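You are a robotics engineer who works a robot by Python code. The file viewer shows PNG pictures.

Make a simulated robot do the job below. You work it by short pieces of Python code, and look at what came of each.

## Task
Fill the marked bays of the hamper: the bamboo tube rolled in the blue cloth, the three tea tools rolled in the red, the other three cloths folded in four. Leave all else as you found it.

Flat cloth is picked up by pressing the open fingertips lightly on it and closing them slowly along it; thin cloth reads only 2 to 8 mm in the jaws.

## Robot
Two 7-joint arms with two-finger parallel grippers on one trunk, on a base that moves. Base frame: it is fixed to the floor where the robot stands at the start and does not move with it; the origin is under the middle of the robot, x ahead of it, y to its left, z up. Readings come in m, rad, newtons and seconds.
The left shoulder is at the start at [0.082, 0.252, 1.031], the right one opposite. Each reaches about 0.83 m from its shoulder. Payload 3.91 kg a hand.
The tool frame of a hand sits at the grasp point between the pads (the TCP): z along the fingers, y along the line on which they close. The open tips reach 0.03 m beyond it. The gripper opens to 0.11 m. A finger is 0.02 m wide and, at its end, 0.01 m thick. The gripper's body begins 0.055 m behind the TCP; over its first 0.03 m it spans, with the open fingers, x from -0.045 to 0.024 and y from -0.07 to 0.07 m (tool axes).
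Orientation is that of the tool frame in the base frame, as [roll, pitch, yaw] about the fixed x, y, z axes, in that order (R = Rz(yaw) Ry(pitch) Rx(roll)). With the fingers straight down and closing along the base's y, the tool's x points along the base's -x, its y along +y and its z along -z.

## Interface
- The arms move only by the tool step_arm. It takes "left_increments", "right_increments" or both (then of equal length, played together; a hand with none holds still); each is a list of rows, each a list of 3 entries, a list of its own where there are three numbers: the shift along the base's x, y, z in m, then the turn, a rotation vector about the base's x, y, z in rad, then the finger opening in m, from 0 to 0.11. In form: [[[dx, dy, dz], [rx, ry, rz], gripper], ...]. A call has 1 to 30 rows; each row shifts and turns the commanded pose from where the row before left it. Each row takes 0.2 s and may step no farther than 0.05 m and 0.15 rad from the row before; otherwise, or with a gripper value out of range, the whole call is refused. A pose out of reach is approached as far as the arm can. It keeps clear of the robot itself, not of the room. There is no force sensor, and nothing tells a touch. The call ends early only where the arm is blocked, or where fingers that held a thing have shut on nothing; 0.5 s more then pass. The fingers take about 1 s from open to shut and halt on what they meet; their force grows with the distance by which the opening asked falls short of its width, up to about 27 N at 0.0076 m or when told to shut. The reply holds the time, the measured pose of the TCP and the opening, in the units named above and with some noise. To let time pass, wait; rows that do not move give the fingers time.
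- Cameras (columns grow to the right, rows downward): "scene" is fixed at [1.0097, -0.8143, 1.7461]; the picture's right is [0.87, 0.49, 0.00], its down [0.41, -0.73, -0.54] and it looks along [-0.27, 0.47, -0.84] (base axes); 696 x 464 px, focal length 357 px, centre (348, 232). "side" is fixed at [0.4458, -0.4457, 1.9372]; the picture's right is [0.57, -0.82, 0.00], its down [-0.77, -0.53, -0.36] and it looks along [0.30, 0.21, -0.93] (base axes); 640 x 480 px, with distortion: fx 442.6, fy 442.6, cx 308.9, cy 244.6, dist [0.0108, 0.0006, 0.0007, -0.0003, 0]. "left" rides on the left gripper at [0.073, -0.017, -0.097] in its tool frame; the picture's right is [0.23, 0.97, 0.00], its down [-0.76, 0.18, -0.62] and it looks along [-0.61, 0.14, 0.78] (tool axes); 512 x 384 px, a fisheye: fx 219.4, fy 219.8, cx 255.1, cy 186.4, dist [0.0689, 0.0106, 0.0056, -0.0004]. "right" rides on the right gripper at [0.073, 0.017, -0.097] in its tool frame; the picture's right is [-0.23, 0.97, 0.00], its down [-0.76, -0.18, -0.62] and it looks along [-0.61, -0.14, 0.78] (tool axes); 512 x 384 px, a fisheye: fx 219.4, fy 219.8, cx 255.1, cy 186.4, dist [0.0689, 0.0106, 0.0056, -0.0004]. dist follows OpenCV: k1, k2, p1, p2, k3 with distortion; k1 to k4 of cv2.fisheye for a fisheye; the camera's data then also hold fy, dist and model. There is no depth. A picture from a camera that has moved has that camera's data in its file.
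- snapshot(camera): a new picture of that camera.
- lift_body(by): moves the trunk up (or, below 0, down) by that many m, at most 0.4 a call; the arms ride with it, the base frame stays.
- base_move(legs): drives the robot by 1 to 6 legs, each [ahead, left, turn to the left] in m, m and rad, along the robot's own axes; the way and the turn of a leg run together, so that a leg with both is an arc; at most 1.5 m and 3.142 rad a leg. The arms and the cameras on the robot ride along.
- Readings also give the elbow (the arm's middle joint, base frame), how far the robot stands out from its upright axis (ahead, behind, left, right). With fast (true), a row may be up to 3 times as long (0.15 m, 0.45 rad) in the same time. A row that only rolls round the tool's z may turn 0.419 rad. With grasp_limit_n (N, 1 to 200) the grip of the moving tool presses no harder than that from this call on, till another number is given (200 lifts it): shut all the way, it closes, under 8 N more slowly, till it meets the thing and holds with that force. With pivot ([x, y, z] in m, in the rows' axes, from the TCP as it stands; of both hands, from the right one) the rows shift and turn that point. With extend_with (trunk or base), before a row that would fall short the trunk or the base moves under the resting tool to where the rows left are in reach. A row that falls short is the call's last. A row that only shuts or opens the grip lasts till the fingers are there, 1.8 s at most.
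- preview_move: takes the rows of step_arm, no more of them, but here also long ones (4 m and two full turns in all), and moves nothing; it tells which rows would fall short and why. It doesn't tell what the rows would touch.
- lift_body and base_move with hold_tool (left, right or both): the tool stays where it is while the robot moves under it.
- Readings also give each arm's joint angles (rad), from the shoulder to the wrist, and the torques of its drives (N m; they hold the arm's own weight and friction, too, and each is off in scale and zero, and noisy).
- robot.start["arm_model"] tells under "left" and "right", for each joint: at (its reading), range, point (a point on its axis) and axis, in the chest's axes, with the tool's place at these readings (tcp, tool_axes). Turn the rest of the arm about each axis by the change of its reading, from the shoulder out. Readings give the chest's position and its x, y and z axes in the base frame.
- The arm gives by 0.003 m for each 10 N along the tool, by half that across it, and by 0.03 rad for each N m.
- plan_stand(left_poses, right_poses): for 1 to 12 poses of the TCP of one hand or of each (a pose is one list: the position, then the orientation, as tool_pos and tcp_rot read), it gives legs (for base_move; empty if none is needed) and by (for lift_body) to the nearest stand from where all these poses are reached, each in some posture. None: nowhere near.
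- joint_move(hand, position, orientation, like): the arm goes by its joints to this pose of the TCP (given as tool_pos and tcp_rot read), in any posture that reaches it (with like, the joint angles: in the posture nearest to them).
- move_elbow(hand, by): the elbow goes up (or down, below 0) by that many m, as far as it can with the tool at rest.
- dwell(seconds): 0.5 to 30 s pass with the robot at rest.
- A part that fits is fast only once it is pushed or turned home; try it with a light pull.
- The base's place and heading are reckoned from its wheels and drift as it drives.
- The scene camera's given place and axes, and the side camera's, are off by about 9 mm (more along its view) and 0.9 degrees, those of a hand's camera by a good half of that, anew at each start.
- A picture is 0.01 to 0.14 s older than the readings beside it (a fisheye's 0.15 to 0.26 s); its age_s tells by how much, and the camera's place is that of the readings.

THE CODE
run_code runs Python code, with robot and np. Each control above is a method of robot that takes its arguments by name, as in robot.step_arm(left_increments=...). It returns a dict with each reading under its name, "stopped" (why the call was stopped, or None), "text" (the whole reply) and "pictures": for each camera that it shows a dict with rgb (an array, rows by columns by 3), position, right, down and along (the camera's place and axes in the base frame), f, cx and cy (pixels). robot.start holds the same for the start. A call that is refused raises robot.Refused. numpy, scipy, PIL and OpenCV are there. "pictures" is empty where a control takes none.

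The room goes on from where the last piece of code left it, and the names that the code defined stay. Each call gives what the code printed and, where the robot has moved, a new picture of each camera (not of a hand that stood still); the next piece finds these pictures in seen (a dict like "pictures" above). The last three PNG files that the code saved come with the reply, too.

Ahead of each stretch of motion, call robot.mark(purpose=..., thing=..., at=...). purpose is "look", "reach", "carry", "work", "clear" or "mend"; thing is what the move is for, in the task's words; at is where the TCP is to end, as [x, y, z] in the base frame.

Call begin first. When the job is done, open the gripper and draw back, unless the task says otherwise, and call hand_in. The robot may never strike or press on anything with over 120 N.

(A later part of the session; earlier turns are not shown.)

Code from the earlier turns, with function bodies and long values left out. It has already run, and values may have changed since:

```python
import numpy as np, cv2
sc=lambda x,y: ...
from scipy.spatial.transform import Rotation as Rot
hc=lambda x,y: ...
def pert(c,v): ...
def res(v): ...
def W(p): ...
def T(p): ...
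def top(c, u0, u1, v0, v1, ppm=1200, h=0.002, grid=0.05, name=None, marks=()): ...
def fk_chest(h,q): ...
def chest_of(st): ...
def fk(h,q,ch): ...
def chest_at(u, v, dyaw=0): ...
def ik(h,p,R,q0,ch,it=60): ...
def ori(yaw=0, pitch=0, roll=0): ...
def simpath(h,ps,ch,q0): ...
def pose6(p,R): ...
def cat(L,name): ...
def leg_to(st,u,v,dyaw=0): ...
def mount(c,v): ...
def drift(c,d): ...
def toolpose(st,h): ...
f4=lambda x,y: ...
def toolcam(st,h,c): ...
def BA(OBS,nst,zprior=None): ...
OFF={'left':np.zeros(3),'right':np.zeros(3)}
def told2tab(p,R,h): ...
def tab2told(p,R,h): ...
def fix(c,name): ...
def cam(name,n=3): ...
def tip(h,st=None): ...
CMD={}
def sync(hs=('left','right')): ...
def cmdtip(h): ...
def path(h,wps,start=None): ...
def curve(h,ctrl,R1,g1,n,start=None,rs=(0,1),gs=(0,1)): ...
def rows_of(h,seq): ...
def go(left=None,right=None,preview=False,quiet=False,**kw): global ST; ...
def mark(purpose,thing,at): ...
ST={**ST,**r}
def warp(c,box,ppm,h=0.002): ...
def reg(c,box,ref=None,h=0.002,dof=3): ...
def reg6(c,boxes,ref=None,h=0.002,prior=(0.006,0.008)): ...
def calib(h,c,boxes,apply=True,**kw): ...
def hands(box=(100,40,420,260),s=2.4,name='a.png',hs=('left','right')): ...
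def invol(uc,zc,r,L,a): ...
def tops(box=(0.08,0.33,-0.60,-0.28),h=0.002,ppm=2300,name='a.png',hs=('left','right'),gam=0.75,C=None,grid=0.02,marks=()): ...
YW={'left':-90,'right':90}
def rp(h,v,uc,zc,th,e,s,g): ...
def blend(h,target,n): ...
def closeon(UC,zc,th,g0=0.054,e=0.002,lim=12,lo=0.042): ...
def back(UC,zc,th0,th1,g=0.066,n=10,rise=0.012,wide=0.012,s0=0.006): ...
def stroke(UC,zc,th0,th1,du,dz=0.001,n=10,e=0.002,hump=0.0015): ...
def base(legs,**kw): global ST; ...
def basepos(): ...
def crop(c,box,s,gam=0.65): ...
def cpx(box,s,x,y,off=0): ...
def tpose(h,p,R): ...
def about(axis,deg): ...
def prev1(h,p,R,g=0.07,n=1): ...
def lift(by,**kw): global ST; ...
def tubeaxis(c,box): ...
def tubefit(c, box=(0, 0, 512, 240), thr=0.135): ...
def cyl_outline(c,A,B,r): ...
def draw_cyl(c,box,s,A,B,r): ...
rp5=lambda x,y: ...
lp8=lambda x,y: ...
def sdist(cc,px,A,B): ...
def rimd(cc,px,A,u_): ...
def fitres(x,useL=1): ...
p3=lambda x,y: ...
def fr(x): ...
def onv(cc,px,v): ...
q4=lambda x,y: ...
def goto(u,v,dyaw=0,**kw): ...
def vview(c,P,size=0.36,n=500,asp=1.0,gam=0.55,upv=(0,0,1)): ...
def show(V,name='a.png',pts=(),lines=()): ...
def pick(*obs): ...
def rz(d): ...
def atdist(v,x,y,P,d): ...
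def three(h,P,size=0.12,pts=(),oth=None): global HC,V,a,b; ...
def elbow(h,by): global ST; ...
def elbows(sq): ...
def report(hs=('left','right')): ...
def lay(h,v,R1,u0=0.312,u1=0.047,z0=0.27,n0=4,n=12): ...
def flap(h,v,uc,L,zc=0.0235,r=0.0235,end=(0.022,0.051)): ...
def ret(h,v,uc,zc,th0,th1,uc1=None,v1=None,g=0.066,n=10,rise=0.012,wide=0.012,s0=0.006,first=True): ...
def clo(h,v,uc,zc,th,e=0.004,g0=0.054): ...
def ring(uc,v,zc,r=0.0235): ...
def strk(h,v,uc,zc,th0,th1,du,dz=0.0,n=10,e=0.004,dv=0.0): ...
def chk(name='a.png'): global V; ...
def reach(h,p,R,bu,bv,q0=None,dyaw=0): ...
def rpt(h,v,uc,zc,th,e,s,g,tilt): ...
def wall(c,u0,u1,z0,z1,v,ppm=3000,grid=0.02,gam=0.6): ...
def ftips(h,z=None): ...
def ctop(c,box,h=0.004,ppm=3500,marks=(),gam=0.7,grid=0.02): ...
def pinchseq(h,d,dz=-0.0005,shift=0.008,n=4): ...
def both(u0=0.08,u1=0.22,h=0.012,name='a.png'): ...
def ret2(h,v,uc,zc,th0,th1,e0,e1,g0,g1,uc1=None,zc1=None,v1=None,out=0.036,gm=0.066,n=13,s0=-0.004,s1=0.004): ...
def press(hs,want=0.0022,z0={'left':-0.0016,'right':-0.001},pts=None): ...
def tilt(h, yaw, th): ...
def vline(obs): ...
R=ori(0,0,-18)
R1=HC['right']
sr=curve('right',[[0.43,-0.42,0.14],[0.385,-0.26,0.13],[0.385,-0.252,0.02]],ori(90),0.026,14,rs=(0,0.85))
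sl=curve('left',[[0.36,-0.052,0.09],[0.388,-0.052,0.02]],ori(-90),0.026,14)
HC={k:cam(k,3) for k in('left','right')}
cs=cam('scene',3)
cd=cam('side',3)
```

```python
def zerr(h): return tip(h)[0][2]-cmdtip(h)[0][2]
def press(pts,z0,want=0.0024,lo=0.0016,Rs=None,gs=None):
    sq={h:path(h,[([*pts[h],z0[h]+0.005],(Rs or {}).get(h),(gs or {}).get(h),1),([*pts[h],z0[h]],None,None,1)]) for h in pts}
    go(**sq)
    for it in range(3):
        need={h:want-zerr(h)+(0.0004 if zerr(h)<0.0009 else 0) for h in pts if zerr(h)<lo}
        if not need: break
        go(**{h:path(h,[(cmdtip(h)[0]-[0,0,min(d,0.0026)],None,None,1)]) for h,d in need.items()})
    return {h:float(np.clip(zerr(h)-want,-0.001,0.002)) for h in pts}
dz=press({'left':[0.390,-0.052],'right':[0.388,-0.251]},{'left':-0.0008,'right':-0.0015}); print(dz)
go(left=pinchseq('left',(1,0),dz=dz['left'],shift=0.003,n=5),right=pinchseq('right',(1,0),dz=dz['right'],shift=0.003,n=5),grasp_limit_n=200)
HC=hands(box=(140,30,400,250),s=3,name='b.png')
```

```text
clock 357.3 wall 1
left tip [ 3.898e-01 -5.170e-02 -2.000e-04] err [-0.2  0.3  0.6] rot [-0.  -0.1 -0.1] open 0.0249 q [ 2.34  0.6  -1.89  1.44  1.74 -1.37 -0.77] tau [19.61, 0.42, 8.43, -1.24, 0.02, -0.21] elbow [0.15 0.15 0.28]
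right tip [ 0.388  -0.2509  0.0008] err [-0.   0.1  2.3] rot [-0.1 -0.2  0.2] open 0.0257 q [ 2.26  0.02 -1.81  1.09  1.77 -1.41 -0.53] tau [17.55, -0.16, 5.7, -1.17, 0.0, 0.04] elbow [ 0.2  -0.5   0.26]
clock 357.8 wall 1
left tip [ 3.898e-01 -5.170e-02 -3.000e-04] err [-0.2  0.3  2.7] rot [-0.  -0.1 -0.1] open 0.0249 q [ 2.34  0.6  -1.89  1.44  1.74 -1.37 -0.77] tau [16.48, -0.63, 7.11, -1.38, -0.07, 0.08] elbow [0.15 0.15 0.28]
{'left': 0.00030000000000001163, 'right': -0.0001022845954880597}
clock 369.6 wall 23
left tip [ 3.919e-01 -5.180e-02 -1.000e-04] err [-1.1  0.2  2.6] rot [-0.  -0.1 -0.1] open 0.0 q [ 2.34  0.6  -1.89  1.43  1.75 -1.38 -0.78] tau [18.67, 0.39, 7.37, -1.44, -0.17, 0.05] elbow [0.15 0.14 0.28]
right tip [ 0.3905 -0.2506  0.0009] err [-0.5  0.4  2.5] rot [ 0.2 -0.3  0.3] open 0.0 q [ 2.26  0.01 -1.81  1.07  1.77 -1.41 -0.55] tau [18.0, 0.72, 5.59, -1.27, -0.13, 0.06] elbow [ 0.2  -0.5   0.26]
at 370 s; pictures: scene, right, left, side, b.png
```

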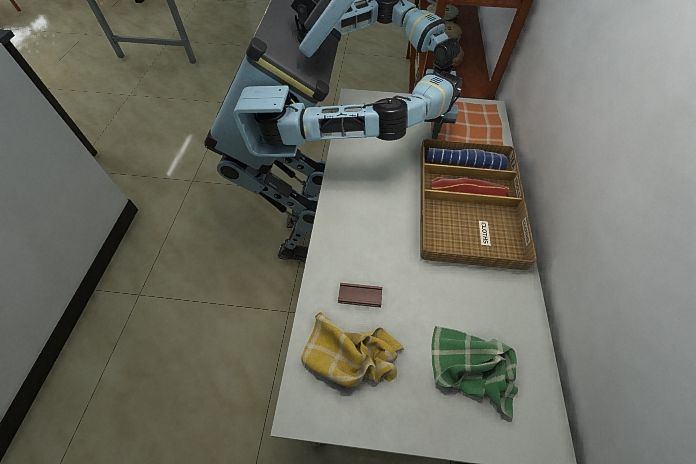

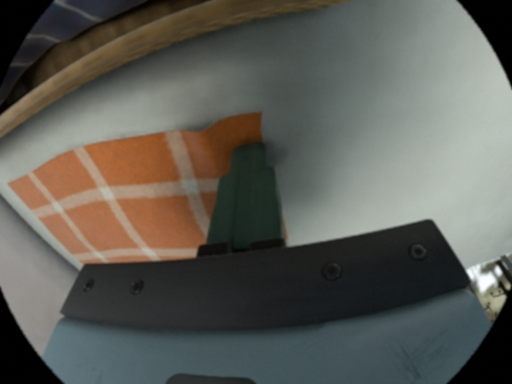

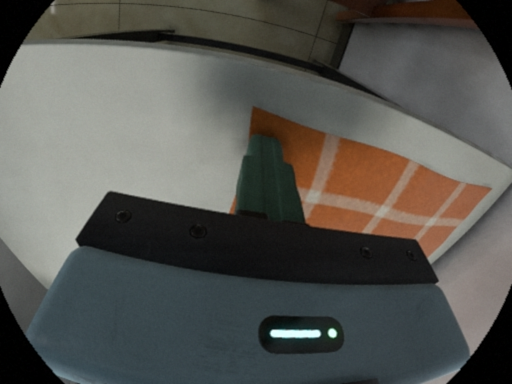

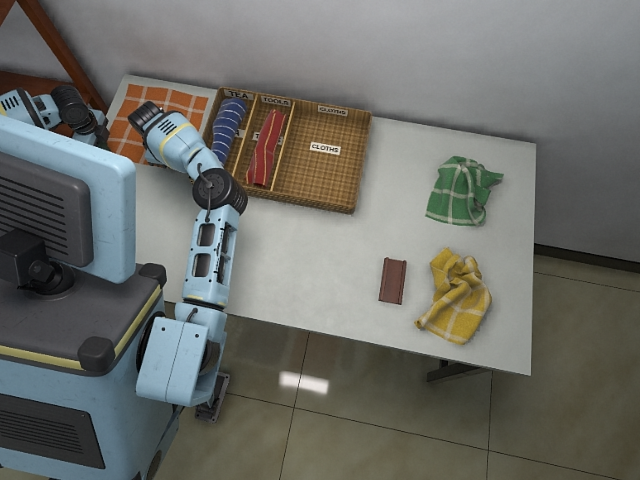

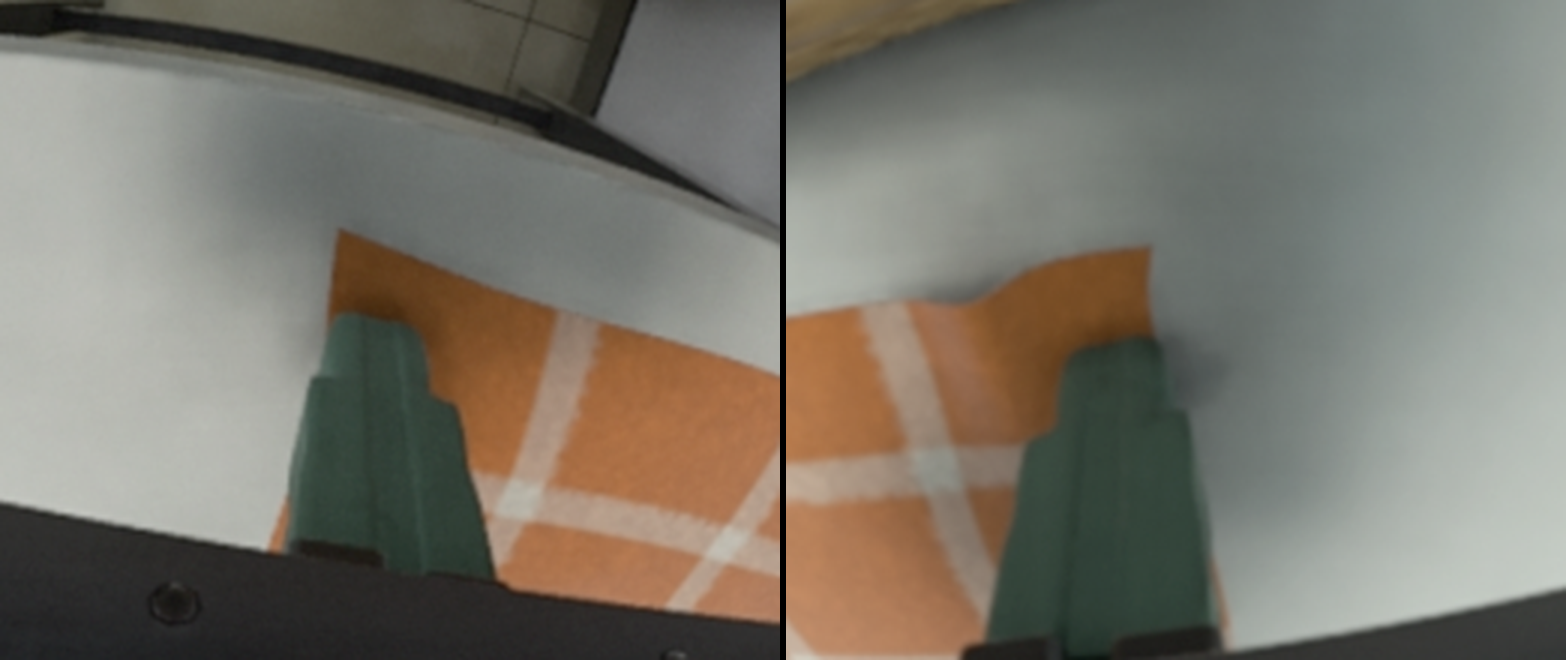

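```python
mark('mend','near edge of the orange cloth',[0.395,-0.152,0.0])
zl=cmdtip('left')[0][2]; zr=cmdtip('right')[0][2]
go(left=path('left',[([0.3955,-0.052,zl+0.001],None,0.036,3),([0.3955,-0.052,zl-0.0008],ori(-90,-0.7),0.036,1)]),
   right=path('right',[([0.3935,-0.251,zr+0.001],None,0.036,3),([0.3935,-0.251,zr-0.0008],ori(90,-0.7),0.036,1)]))
HC=hands(box=(140,30,400,250),s=3,name='a.png')
def pinchseq(h,d,dz=0.0,shift=0.0,n=4,glast=0.013):
    p,R=cmdtip(h); g=CMD[h][2]; d=np.array([d[0],d[1],0.])
    gs=list(np.linspace(g,glast,n+1)[1:])
    return [(p+d*shift*(1-gg/g)+[0,0,dz],R,float(gg)) for gg in gs]
go(left=pinchseq('left',(1,0),n=5),right=pinchseq('right',(1,0),n=5),grasp_limit_n=200)
HC=hands(box=(140,30,400,250),s=3,name='b.png')
```

```text
clock 371.5 wall 5
left tip [ 3.952e-01 -5.170e-02 -1.000e-04] err [-0.3  0.3  3.4] rot [-0.1 -0.2 -0.1] open 0.0356 q [ 2.33  0.58 -1.88  1.4   1.76 -1.39 -0.8 ] tau [17.28, 0.17, 7.02, -0.83, -0.09, 0.06] elbow [0.15 0.14 0.27]
right tip [ 0.3931 -0.251   0.0007] err [-0.4  0.   3.1] rot [-0.1 -0.2  0.3] open 0.0354 q [ 2.25  0.   -1.81  1.03  1.78 -1.42 -0.57] tau [17.65, 0.45, 5.14, -0.82, -0.07, 0.04] elbow [ 0.2  -0.49  0.26]
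clock 373.7 wall 5
left tip [ 3.953e-01 -5.210e-02 -2.000e-04] err [-0.2 -0.1  3.3] rot [ 0.1 -0.3 -0.2] open 0.0123 q [ 2.33  0.58 -1.88  1.4   1.75 -1.39 -0.8 ] tau [17.94, 1.12, 7.06, -0.79, -0.03, -0.25] elbow [0.15 0.14 0.27]
right tip [ 0.393  -0.2508  0.0007] err [-0.5  0.2  3.1] rot [-0.1 -0.3  0.4] open 0.0121 q [ 2.26  0.   -1.8   1.03  1.78 -1.42 -0.57] tau [16.98, 0.37, 4.87, -1.03, 0.06, -0.11] elbow [ 0.2  -0.49  0.26]
at 374 s; pictures: scene, right, left, side, a.png, b.png
```

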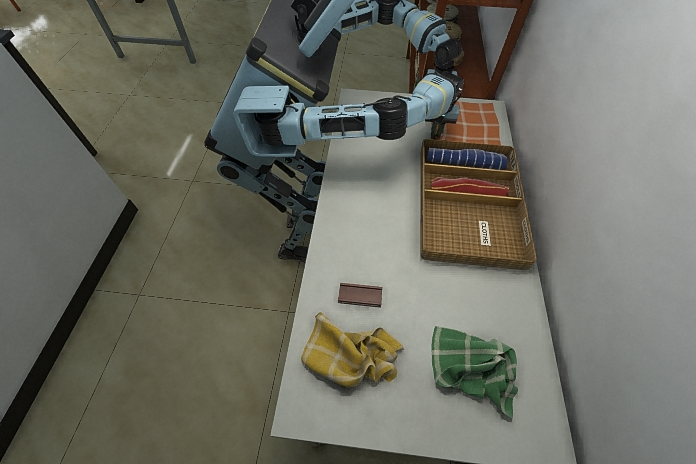

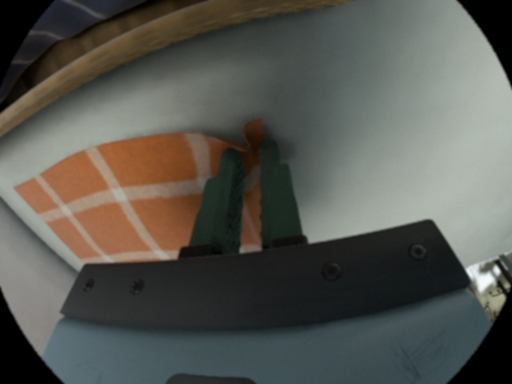

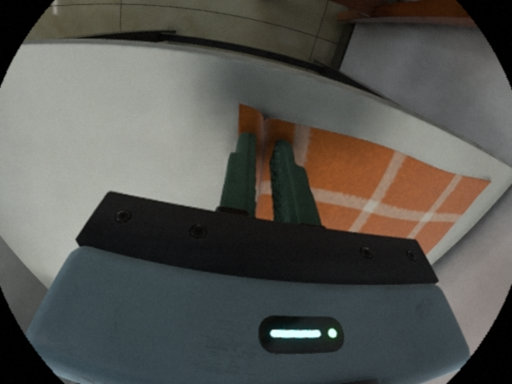

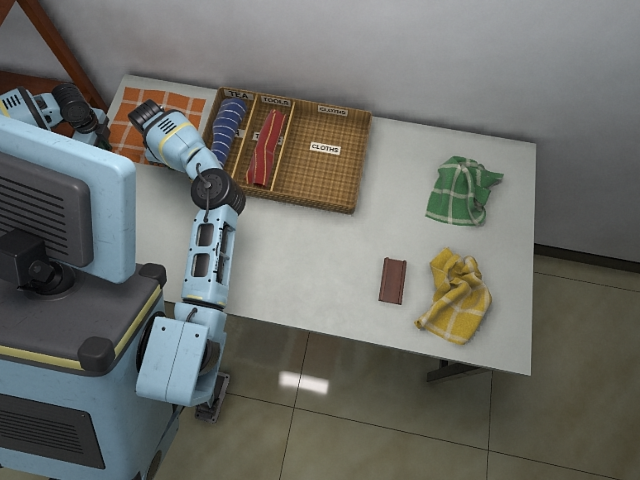

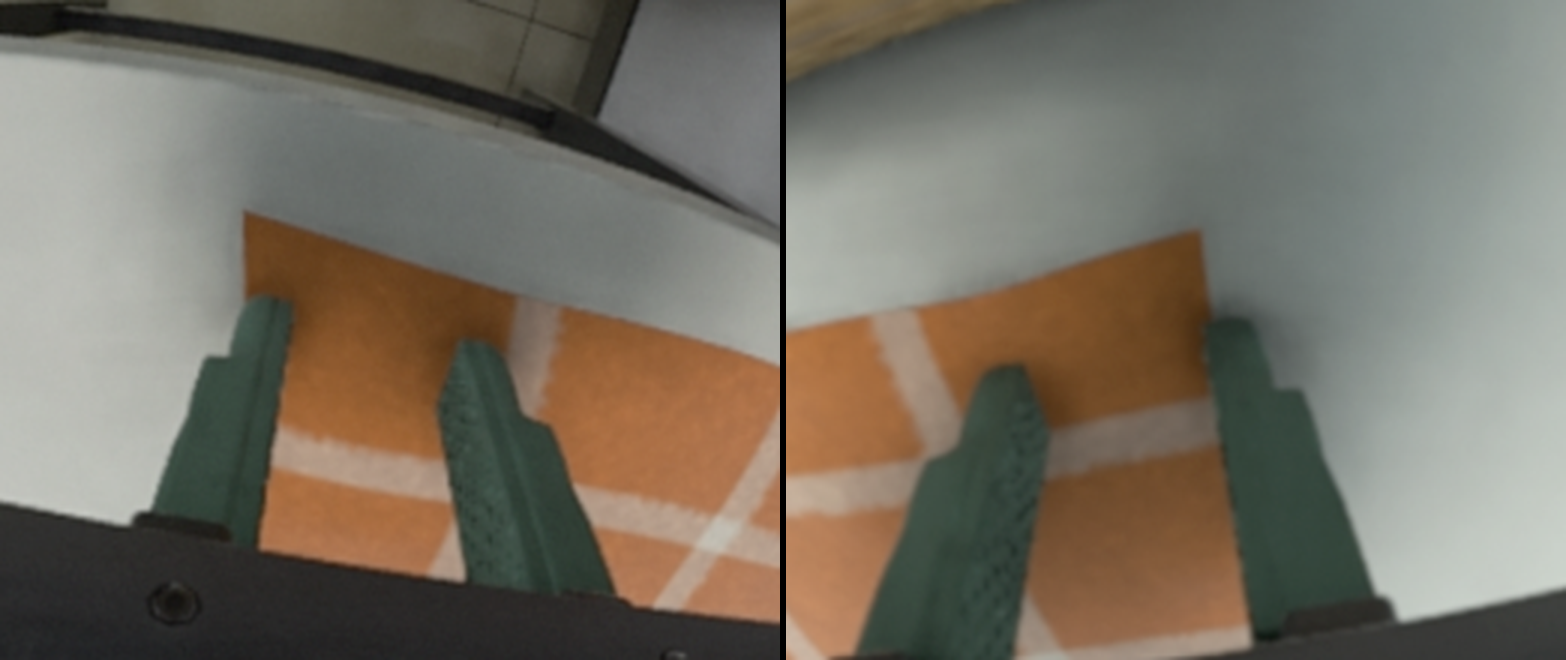

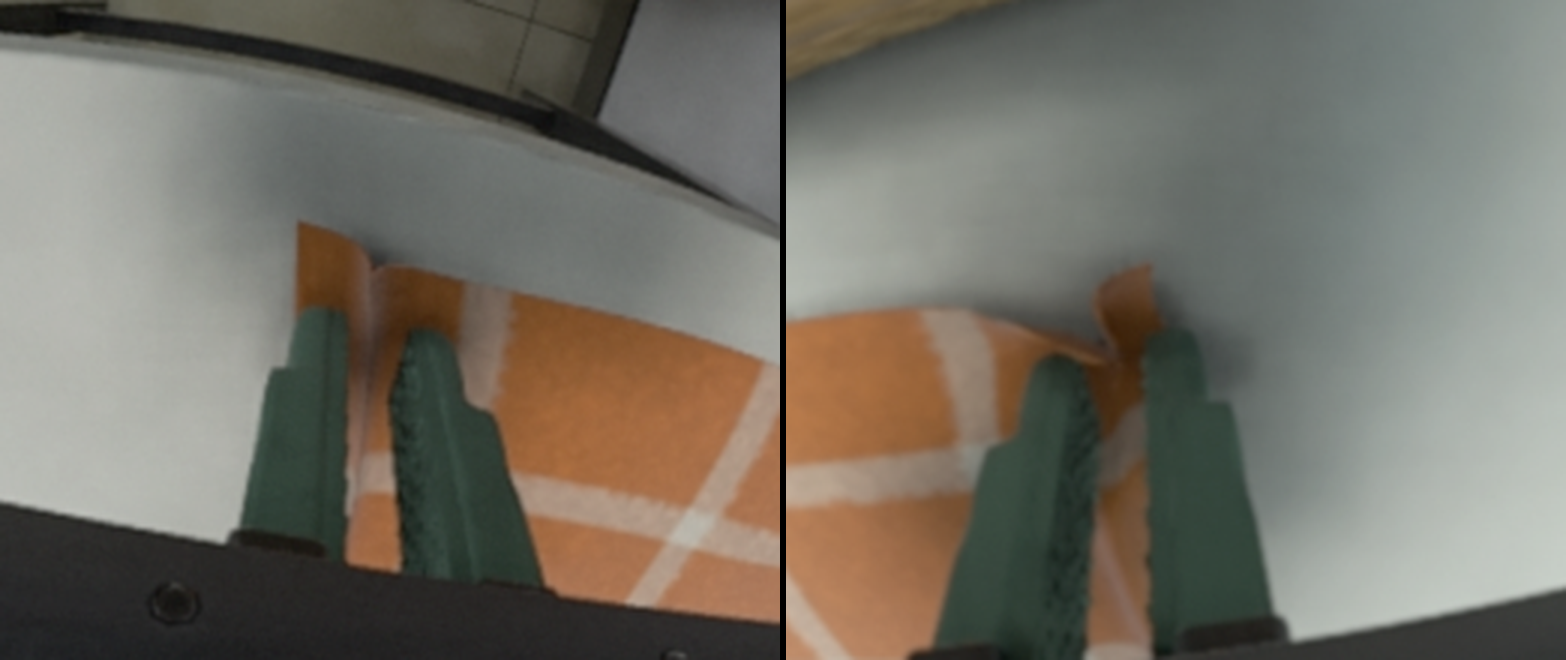

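```python
go(left=path('left',[(cmdtip('left')[0]+[0,0,0.002],None,0.0,1)]),right=path('right',[(cmdtip('right')[0]+[0,0,0.002],None,0.0,1)]),grasp_limit_n=200)
assert all(0.0012<ST[h+'_opening']<0.009 for h in('left','right'))
VH={'left':-0.052,'right':-0.251}
def up(h,v,u1=0.25,z1=0.272,n=15,pitch=25):
    p=cmdtip(h)[0]
    return curve(h,[[p[0]-0.01,p[1],0.05],[u1+0.04,v,0.16],[u1,v,z1]],ori(YW[h],pitch),0.0,n)
sq={h:up(h,VH[h]) for h in VH}
elbows(sq); go(**sq,preview=True)
```

```text
clock 374.5 wall 2
left tip [ 3.951e-01 -5.200e-02 -1.000e-04] err [-0.4 -0.   1.4] rot [-0.  -0.2 -0.4] open 0.0022 q [ 2.33  0.58 -1.88  1.4   1.75 -1.39 -0.8 ] tau [19.31, 0.93, 7.65, -1.44, -0.04, -0.16] elbow [0.15 0.14 0.27]
right tip [ 0.393  -0.2506  0.0009] err [-0.5  0.4  1.3] rot [-0.1 -0.2  0.2] open 0.0022 q [ 2.26  0.   -1.8   1.03  1.78 -1.43 -0.56] tau [18.7, 0.94, 5.9, -1.05, 0.09, -0.2] elbow [ 0.2  -0.49  0.26]
left lowest elbow (model) [0.15 0.15 0.28] end elbow [0.04 0.22 0.38] end q [ 2.86  0.9  -1.57  2.09  1.81 -1.66 -0.37] ik err 0.000
right lowest elbow (model) [ 0.2  -0.5   0.27] end elbow [ 0.13 -0.56  0.44] end q [ 2.82  0.2  -1.53  1.76  1.8  -1.61 -0.  ] ik err 0.000
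left rows 15 max step 0.028 0.030
right rows 15 max step 0.028 0.030
every row is in reach
at 375 s; pictures: scene, right, left, side
```

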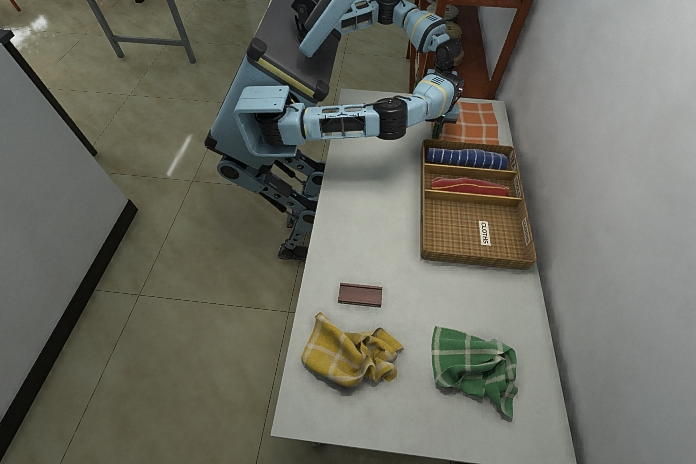

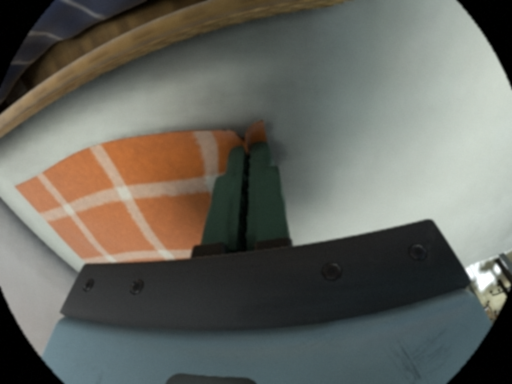

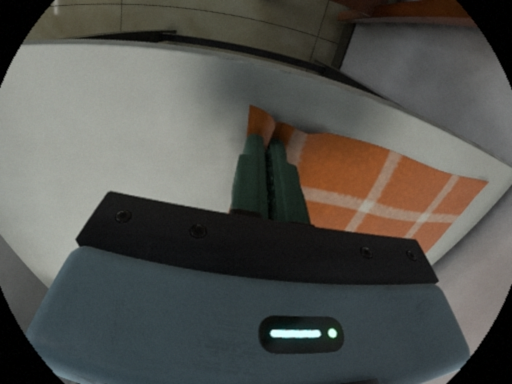

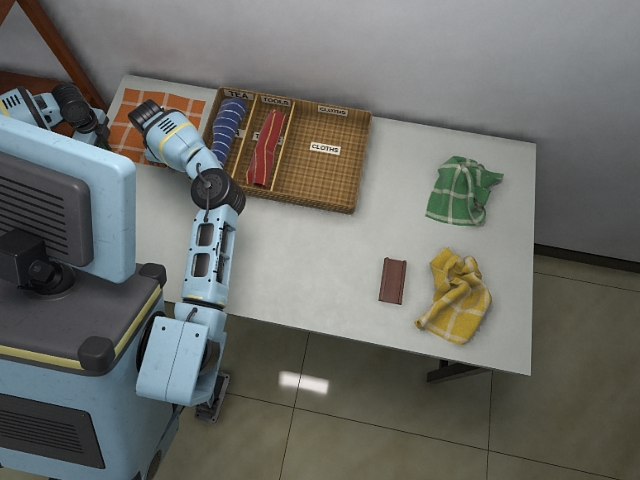

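```python
mark('work','orange cloth, first fold',[0.25,-0.152,0.272])
go(**sq,grasp_limit_n=200)
cs=cam('scene',3); cd=cam('side',3); HC={k:cam(k,2) for k in('left','right')}
show([vview(cs,[0.25,-0.15,0.13],0.45,560,1.1),vview(HC['left'],[0.25,-0.12,0.1],0.4,500,1.23,upv=(1,0,0)),vview(HC['right'],[0.25,-0.2,0.1],0.4,500,1.23,upv=(1,0,0))],'a.png',pts=[[0.25,-0.023,0.03],[0.25,-0.28,0.03]])
```

```text
clock 377.9 wall 8
left tip [ 0.2489 -0.0518  0.2724] err [-1.1  0.2  0.4] rot [ 0.   0.2 -0.1] open 0.0022 q [ 2.75  0.89 -1.44  2.09  1.78 -1.74 -0.36] tau [13.04, -2.73, 7.32, -3.41, -0.48, -0.06] elbow [0.05 0.22 0.37]
right tip [ 0.2494 -0.2512  0.2727] err [-0.6 -0.2  0.7] rot [ 0.1 -0.1  0.3] open 0.0022 q [ 2.76  0.2  -1.46  1.76  1.75 -1.67  0.01] tau [13.41, 2.27, 6.54, -3.82, -0.44, -0.2] elbow [ 0.14 -0.56  0.42]
at 379 s; pictures: scene, right, left, side, a.png
```

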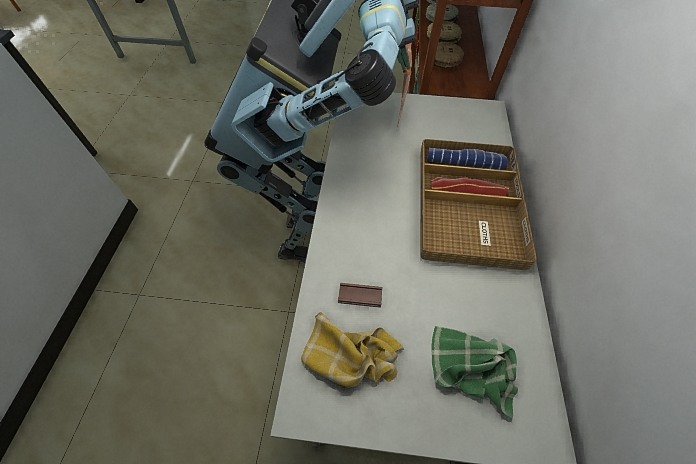

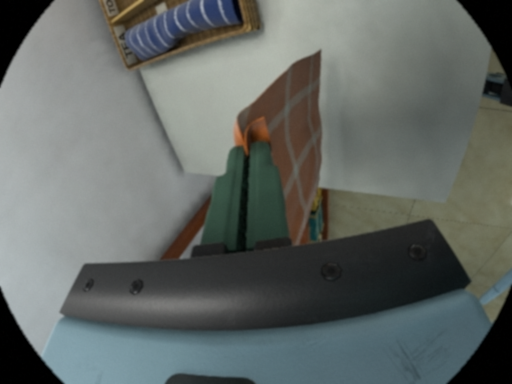

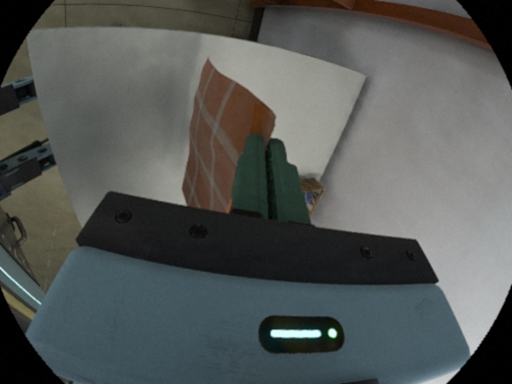

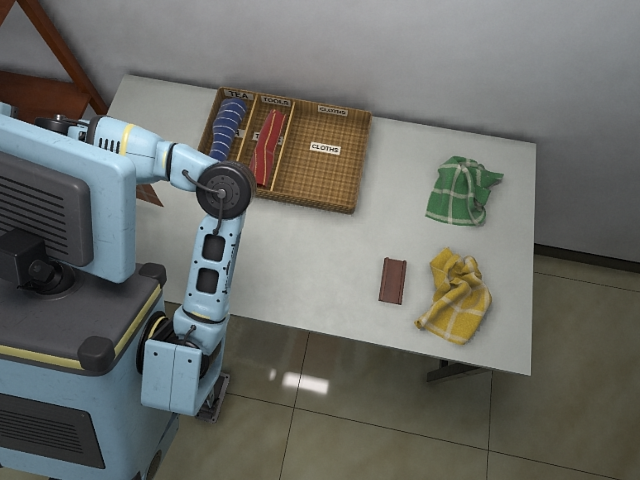

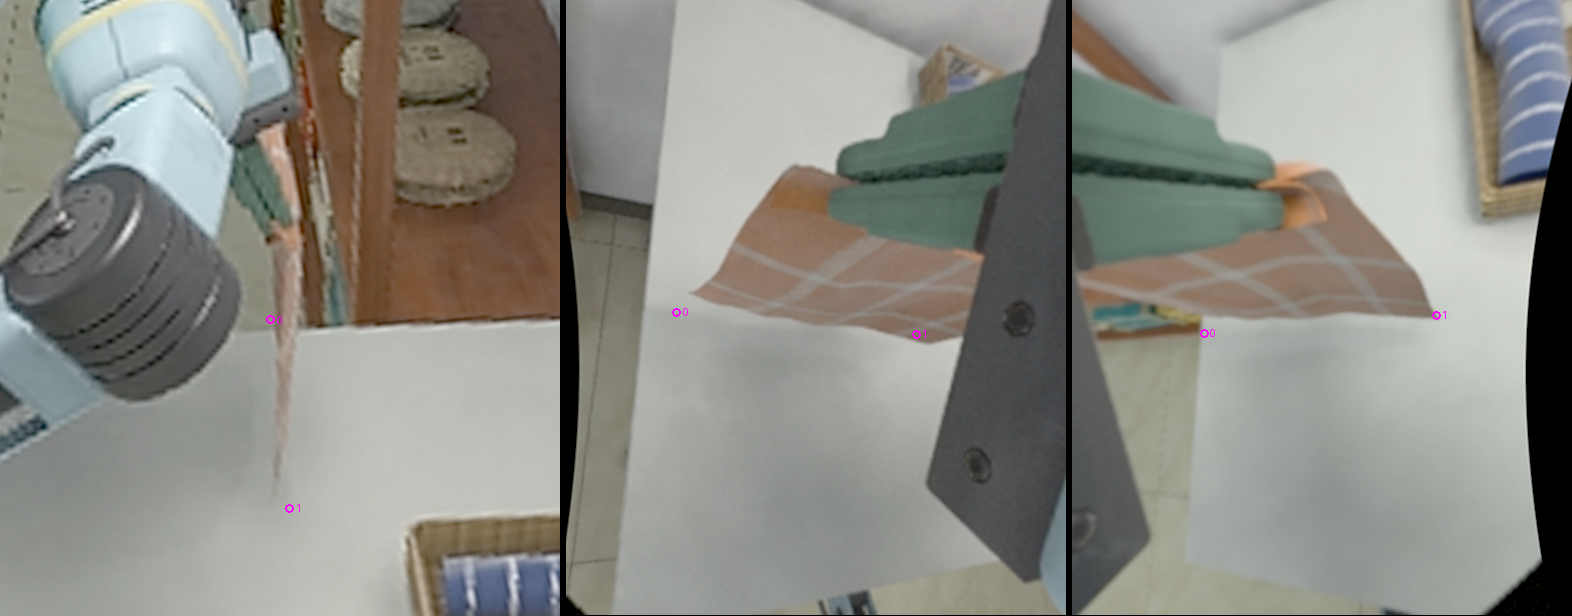

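```python
def drape(h,v,u0,z0,L,half,R1,d=(1,0),n=12):
    # L: hanging length under the pinch; the free edge lands near u0; returns to above the middle of the laid half
    pts=[(0.008,L),(0.045,L-0.032),(0.085,L-0.068),(half-0.018,L-half+0.030),(half-0.006,L-half+0.008),(half-0.018,L-half-0.016),(half-0.04,L-half-0.036)]
    from scipy.interpolate import CubicSpline
    P=np.array([(0,z0)]+pts); s=np.r_[0,np.cumsum(np.linalg.norm(np.diff(P,axis=0),axis=1))]
    cs_=CubicSpline(s,P); p0,R0=cmdtip(h); rv=Rot.from_matrix(R1@R0.T).as_rotvec(); out=[]
    for i in range(1,n+1):
        a=i/n; x,z=cs_(a*s[-1]); out.append((np.array([u0+d[0]*x,v+d[1]*x,z]),Rot.from_rotvec(rv*a).as_matrix()@R0,0.0))
    return out
sq={h:drape(h,VH[h],0.25,0.272,0.238,0.14,ori(YW[h],4),n=14) for h in VH}
print([ (round(s[0][0],3),round(s[0][2],3)) for s in sq['left']])
elbows(sq)
go(**sq,grasp_limit_n=200)
cs=cam('scene',3); cd=cam('side',3); HC={k:cam(k,2) for k in('left','right')}
b=(0.2,0.46,-0.32,0.02)
cat([ctop(HC['left'],b,0.001,2200,marks=ftips('left')),ctop(HC['right'],b,0.001,2200,marks=ftips('right'))],'a.png')
show([vview(cs,[0.33,-0.2,0.03],0.3,700,0.8)],'b.png')
```

```text
[(np.float64(0.251), np.float64(0.251)), (np.float64(0.261), np.float64(0.235)), (np.float64(0.275), np.float64(0.221)), (np.float64(0.291), np.float64(0.209)), (np.float64(0.307), np.float64(0.197)), (np.float64(0.321), np.float64(0.184)), (np.float64(0.335), np.float64(0.17)), (np.float64(0.348), np.float64(0.156)), (np.float64(0.361), np.float64(0.141)), (np.float64(0.374), np.float64(0.125)), (np.float64(0.384), np.float64(0.108)), (np.float64(0.379), np.float64(0.09)), (np.float64(0.364), np.float64(0.074)), (np.float64(0.35), np.float64(0.062))]
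left lowest elbow (model) [0.12 0.18 0.28] end elbow [0.12 0.18 0.28] end q [ 2.35  0.73 -1.69  1.7   1.65 -1.52 -0.61] ik err 0.000
right lowest elbow (model) [ 0.2  -0.53  0.29] end elbow [ 0.2  -0.53  0.29] end q [ 2.34  0.12 -1.69  1.37  1.7  -1.49 -0.34] ik err 0.000
clock 381.8 wall 9
left tip [ 0.3499 -0.0523  0.061 ] err [-0.1 -0.3 -1. ] rot [-0.1 -0.1 -0.2] open 0.0022 q [ 2.34  0.74 -1.67  1.7   1.64 -1.53 -0.62] tau [18.65, 1.09, 9.52, -0.51, -0.07, -0.25] elbow [0.12 0.18 0.28]
right tip [ 0.35   -0.2511  0.0623] err [-0.  -0.1  0.3] rot [ 0.1  0.  -0. ] open 0.0022 q [ 2.33  0.12 -1.68  1.37  1.69 -1.5  -0.33] tau [18.51, 0.52, 7.29, -1.34, -0.01, -0.13] elbow [ 0.2  -0.53  0.29]
at 382 s; pictures: scene, right, left, side, a.png, b.png
```

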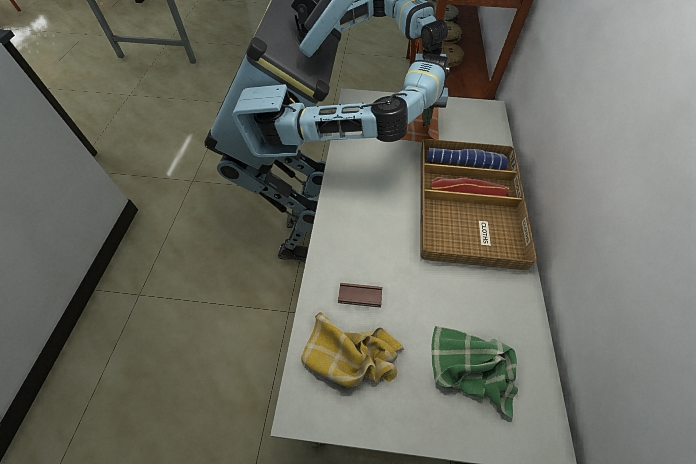

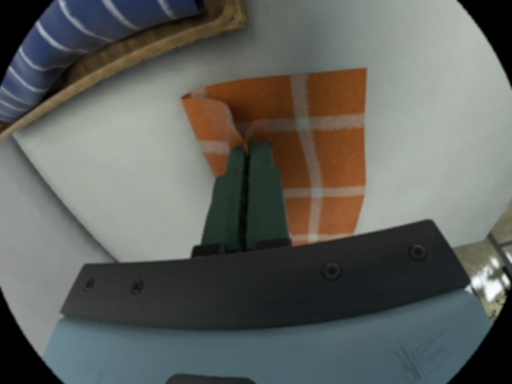

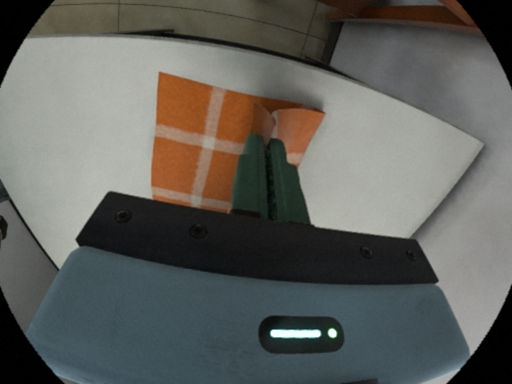

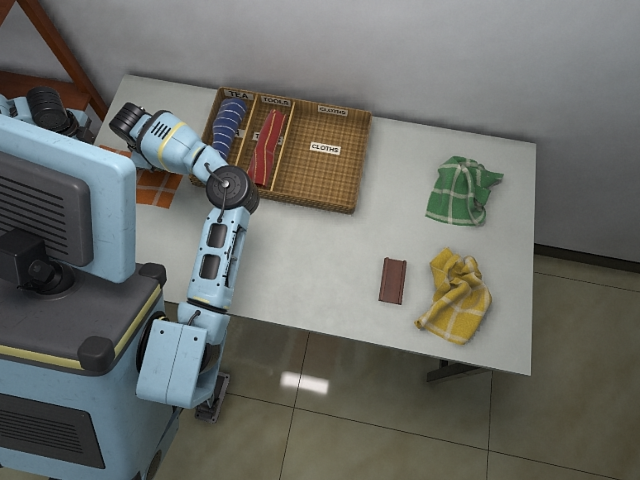

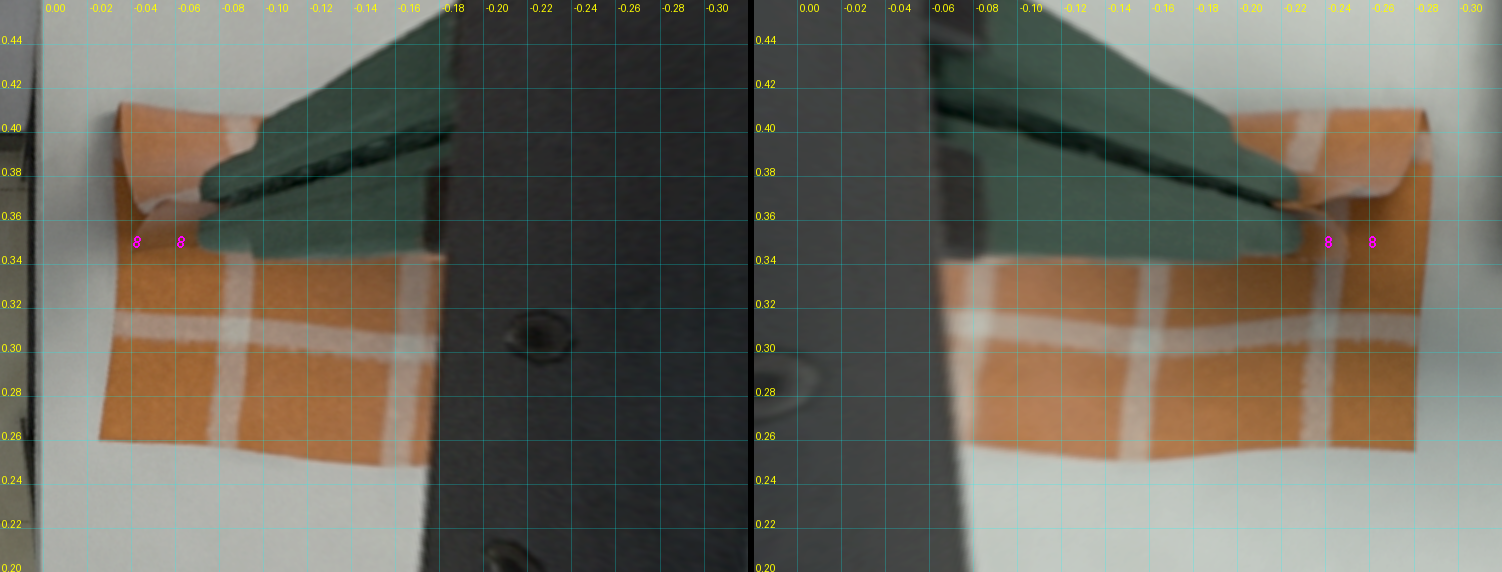

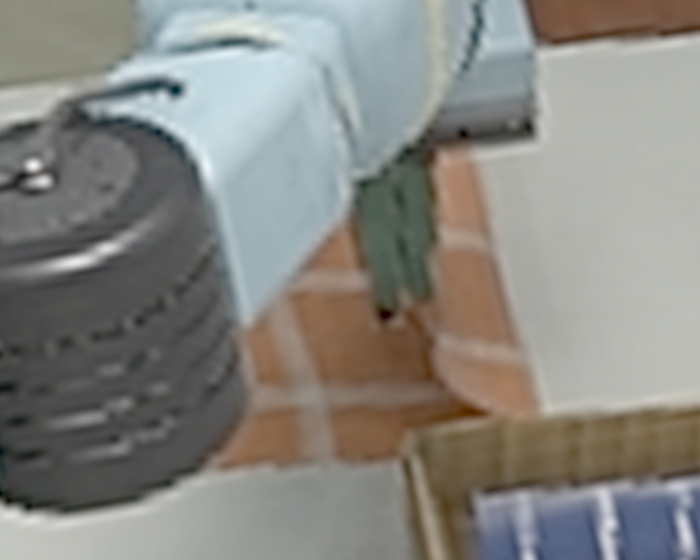

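```python
mark('work','orange cloth, first fold',[0.295,-0.152,0.006])
UF={'left':0.298,'right':0.289}; VF={'left':-0.054,'right':-0.252}
sq={}
for h in VH:
    s=curve(h,[[UF[h]+0.02,VF[h],0.035],[UF[h],VF[h],0.007]],ori(YW[h],0),0.0,5)
    s+=path(h,[([UF[h]-0.006,VF[h],0.0065],None,0.016,1),([UF[h]-0.016,VF[h],0.0065],None,0.04,2),([UF[h]-0.018,VF[h],0.03],None,0.04,2)],start=s[-1])
    sq[h]=s
go(**sq,grasp_limit_n=200)
HC={k:cam(k,2) for k in('left','right')}
b=(0.22,0.44,-0.32,0.02)
cat([ctop(HC['left'],b,0.003,2200,marks=ftips('left')),ctop(HC['right'],b,0.003,2200,marks=ftips('right'))],'a.png')
cat([crop(HC[k],(100,20,420,250),2.4) for k in('left','right')],'b.png')
```

```text
clock 384.8 wall 5
left tip [ 0.2792 -0.054   0.0296] err [-0.8 -0.  -0.4] rot [-0.1 -0.  -0.1] open 0.0403 q [ 2.3   0.83 -1.69  1.95  1.65 -1.52 -0.47] tau [16.54, 0.1, 9.05, -0.37, -0.05, -0.14] elbow [0.11 0.21 0.26]
right tip [ 0.2707 -0.2524  0.0308] err [-0.3 -0.4  0.8] rot [ 0.3 -0.2  0.1] open 0.0396 q [ 2.29  0.19 -1.69  1.66  1.69 -1.46 -0.12] tau [17.43, 0.02, 8.28, -1.1, 0.1, -0.14] elbow [ 0.2  -0.56  0.27]
at 385 s; pictures: scene, right, left, side, a.png, b.png
```

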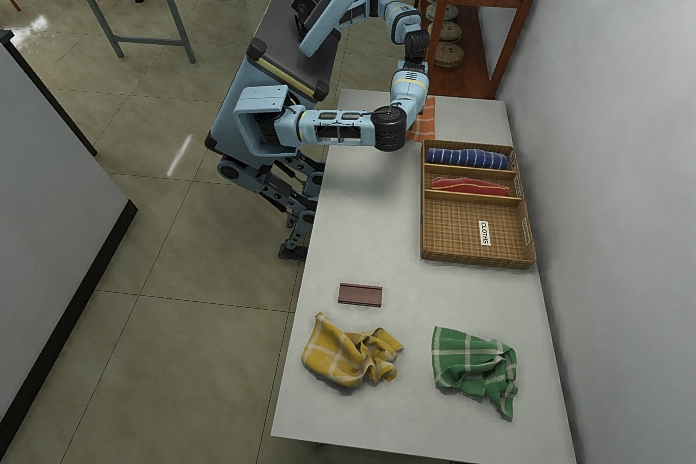

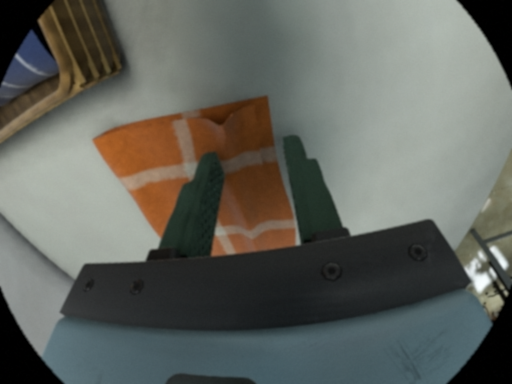

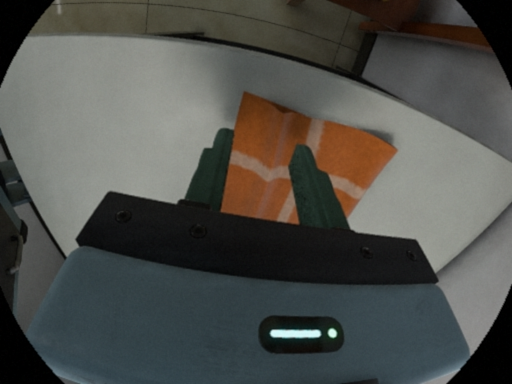

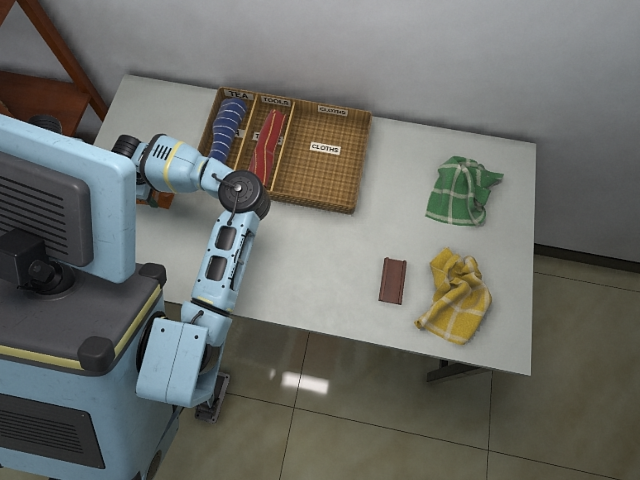

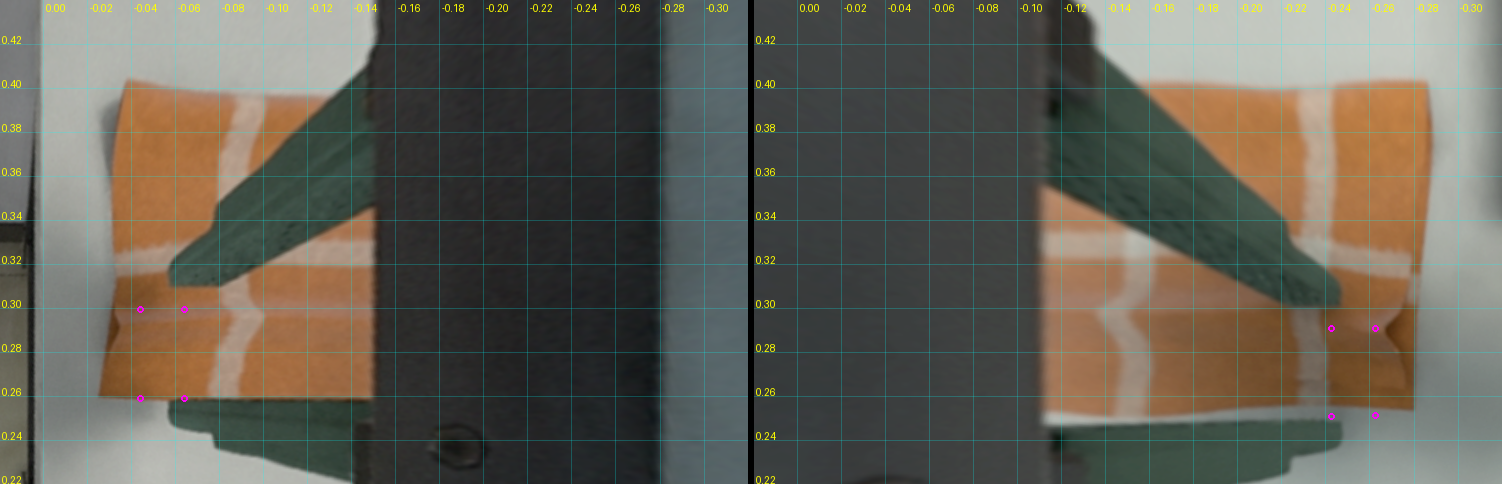

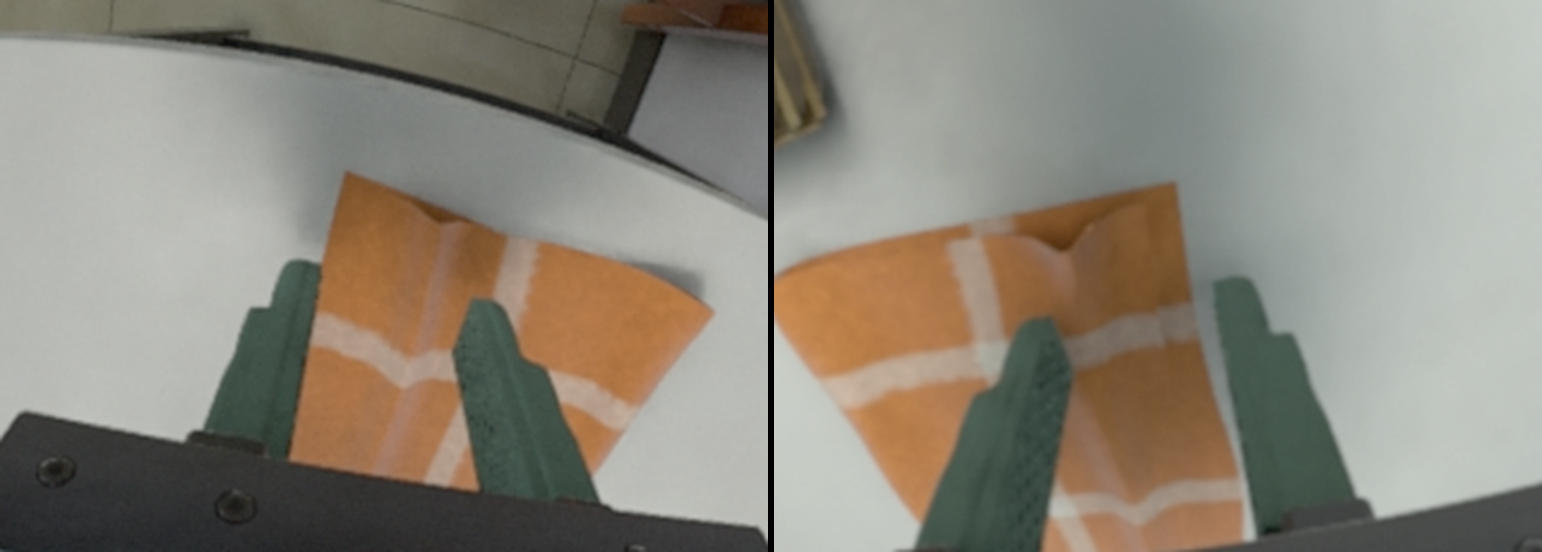

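```python
mark('reach','right end of the halved orange cloth',[0.33,-0.256,0.0])
sr=curve('right',[[0.28,-0.25,0.06],[0.33,-0.25,0.06],[0.331,-0.256,0.018]],ori(0),0.04,12,rs=(0,0.95))
sl=curve('left',[[0.27,-0.05,0.08],[0.21,-0.06,0.10]],ori(-90),0.04,9)
elbows({'right':sr})
go(left=sl,right=sr)
HC={k:cam(k,2) for k in('left','right')}
cat([ctop(HC['right'],(0.24,0.42,-0.33,-0.17),0.003,4000,marks=ftips('right')),crop(HC['right'],(100,0,420,250),2.6)],'a.png')
```

```text
right lowest elbow (model) [ 0.2  -0.54  0.28] end elbow [ 0.2  -0.54  0.28] end q [ 2.31  0.13 -1.77  1.41  1.74 -1.42  1.25] ik err 0.000
clock 387.7 wall 2
left tip [ 0.2102 -0.0596  0.0996] err [ 0.2  0.4 -0.4] rot [-0.  -0.  -0.1] open 0.0403 q [ 2.44  0.91 -1.6   2.17  1.82 -1.63 -0.3 ] tau [13.64, -0.76, 8.09, -1.84, -0.15, -0.03] elbow [0.08 0.22 0.29]
right tip [ 0.3306 -0.2557  0.0184] err [-0.4  0.3  0.4] rot [-0.1  0.1  0.2] open 0.0396 q [ 2.31  0.13 -1.78  1.41  1.75 -1.41  1.25] tau [18.97, 1.29, 7.82, -1.07, 0.06, -0.08] elbow [ 0.2  -0.54  0.28]
at 388 s; pictures: scene, right, left, side, a.png
```

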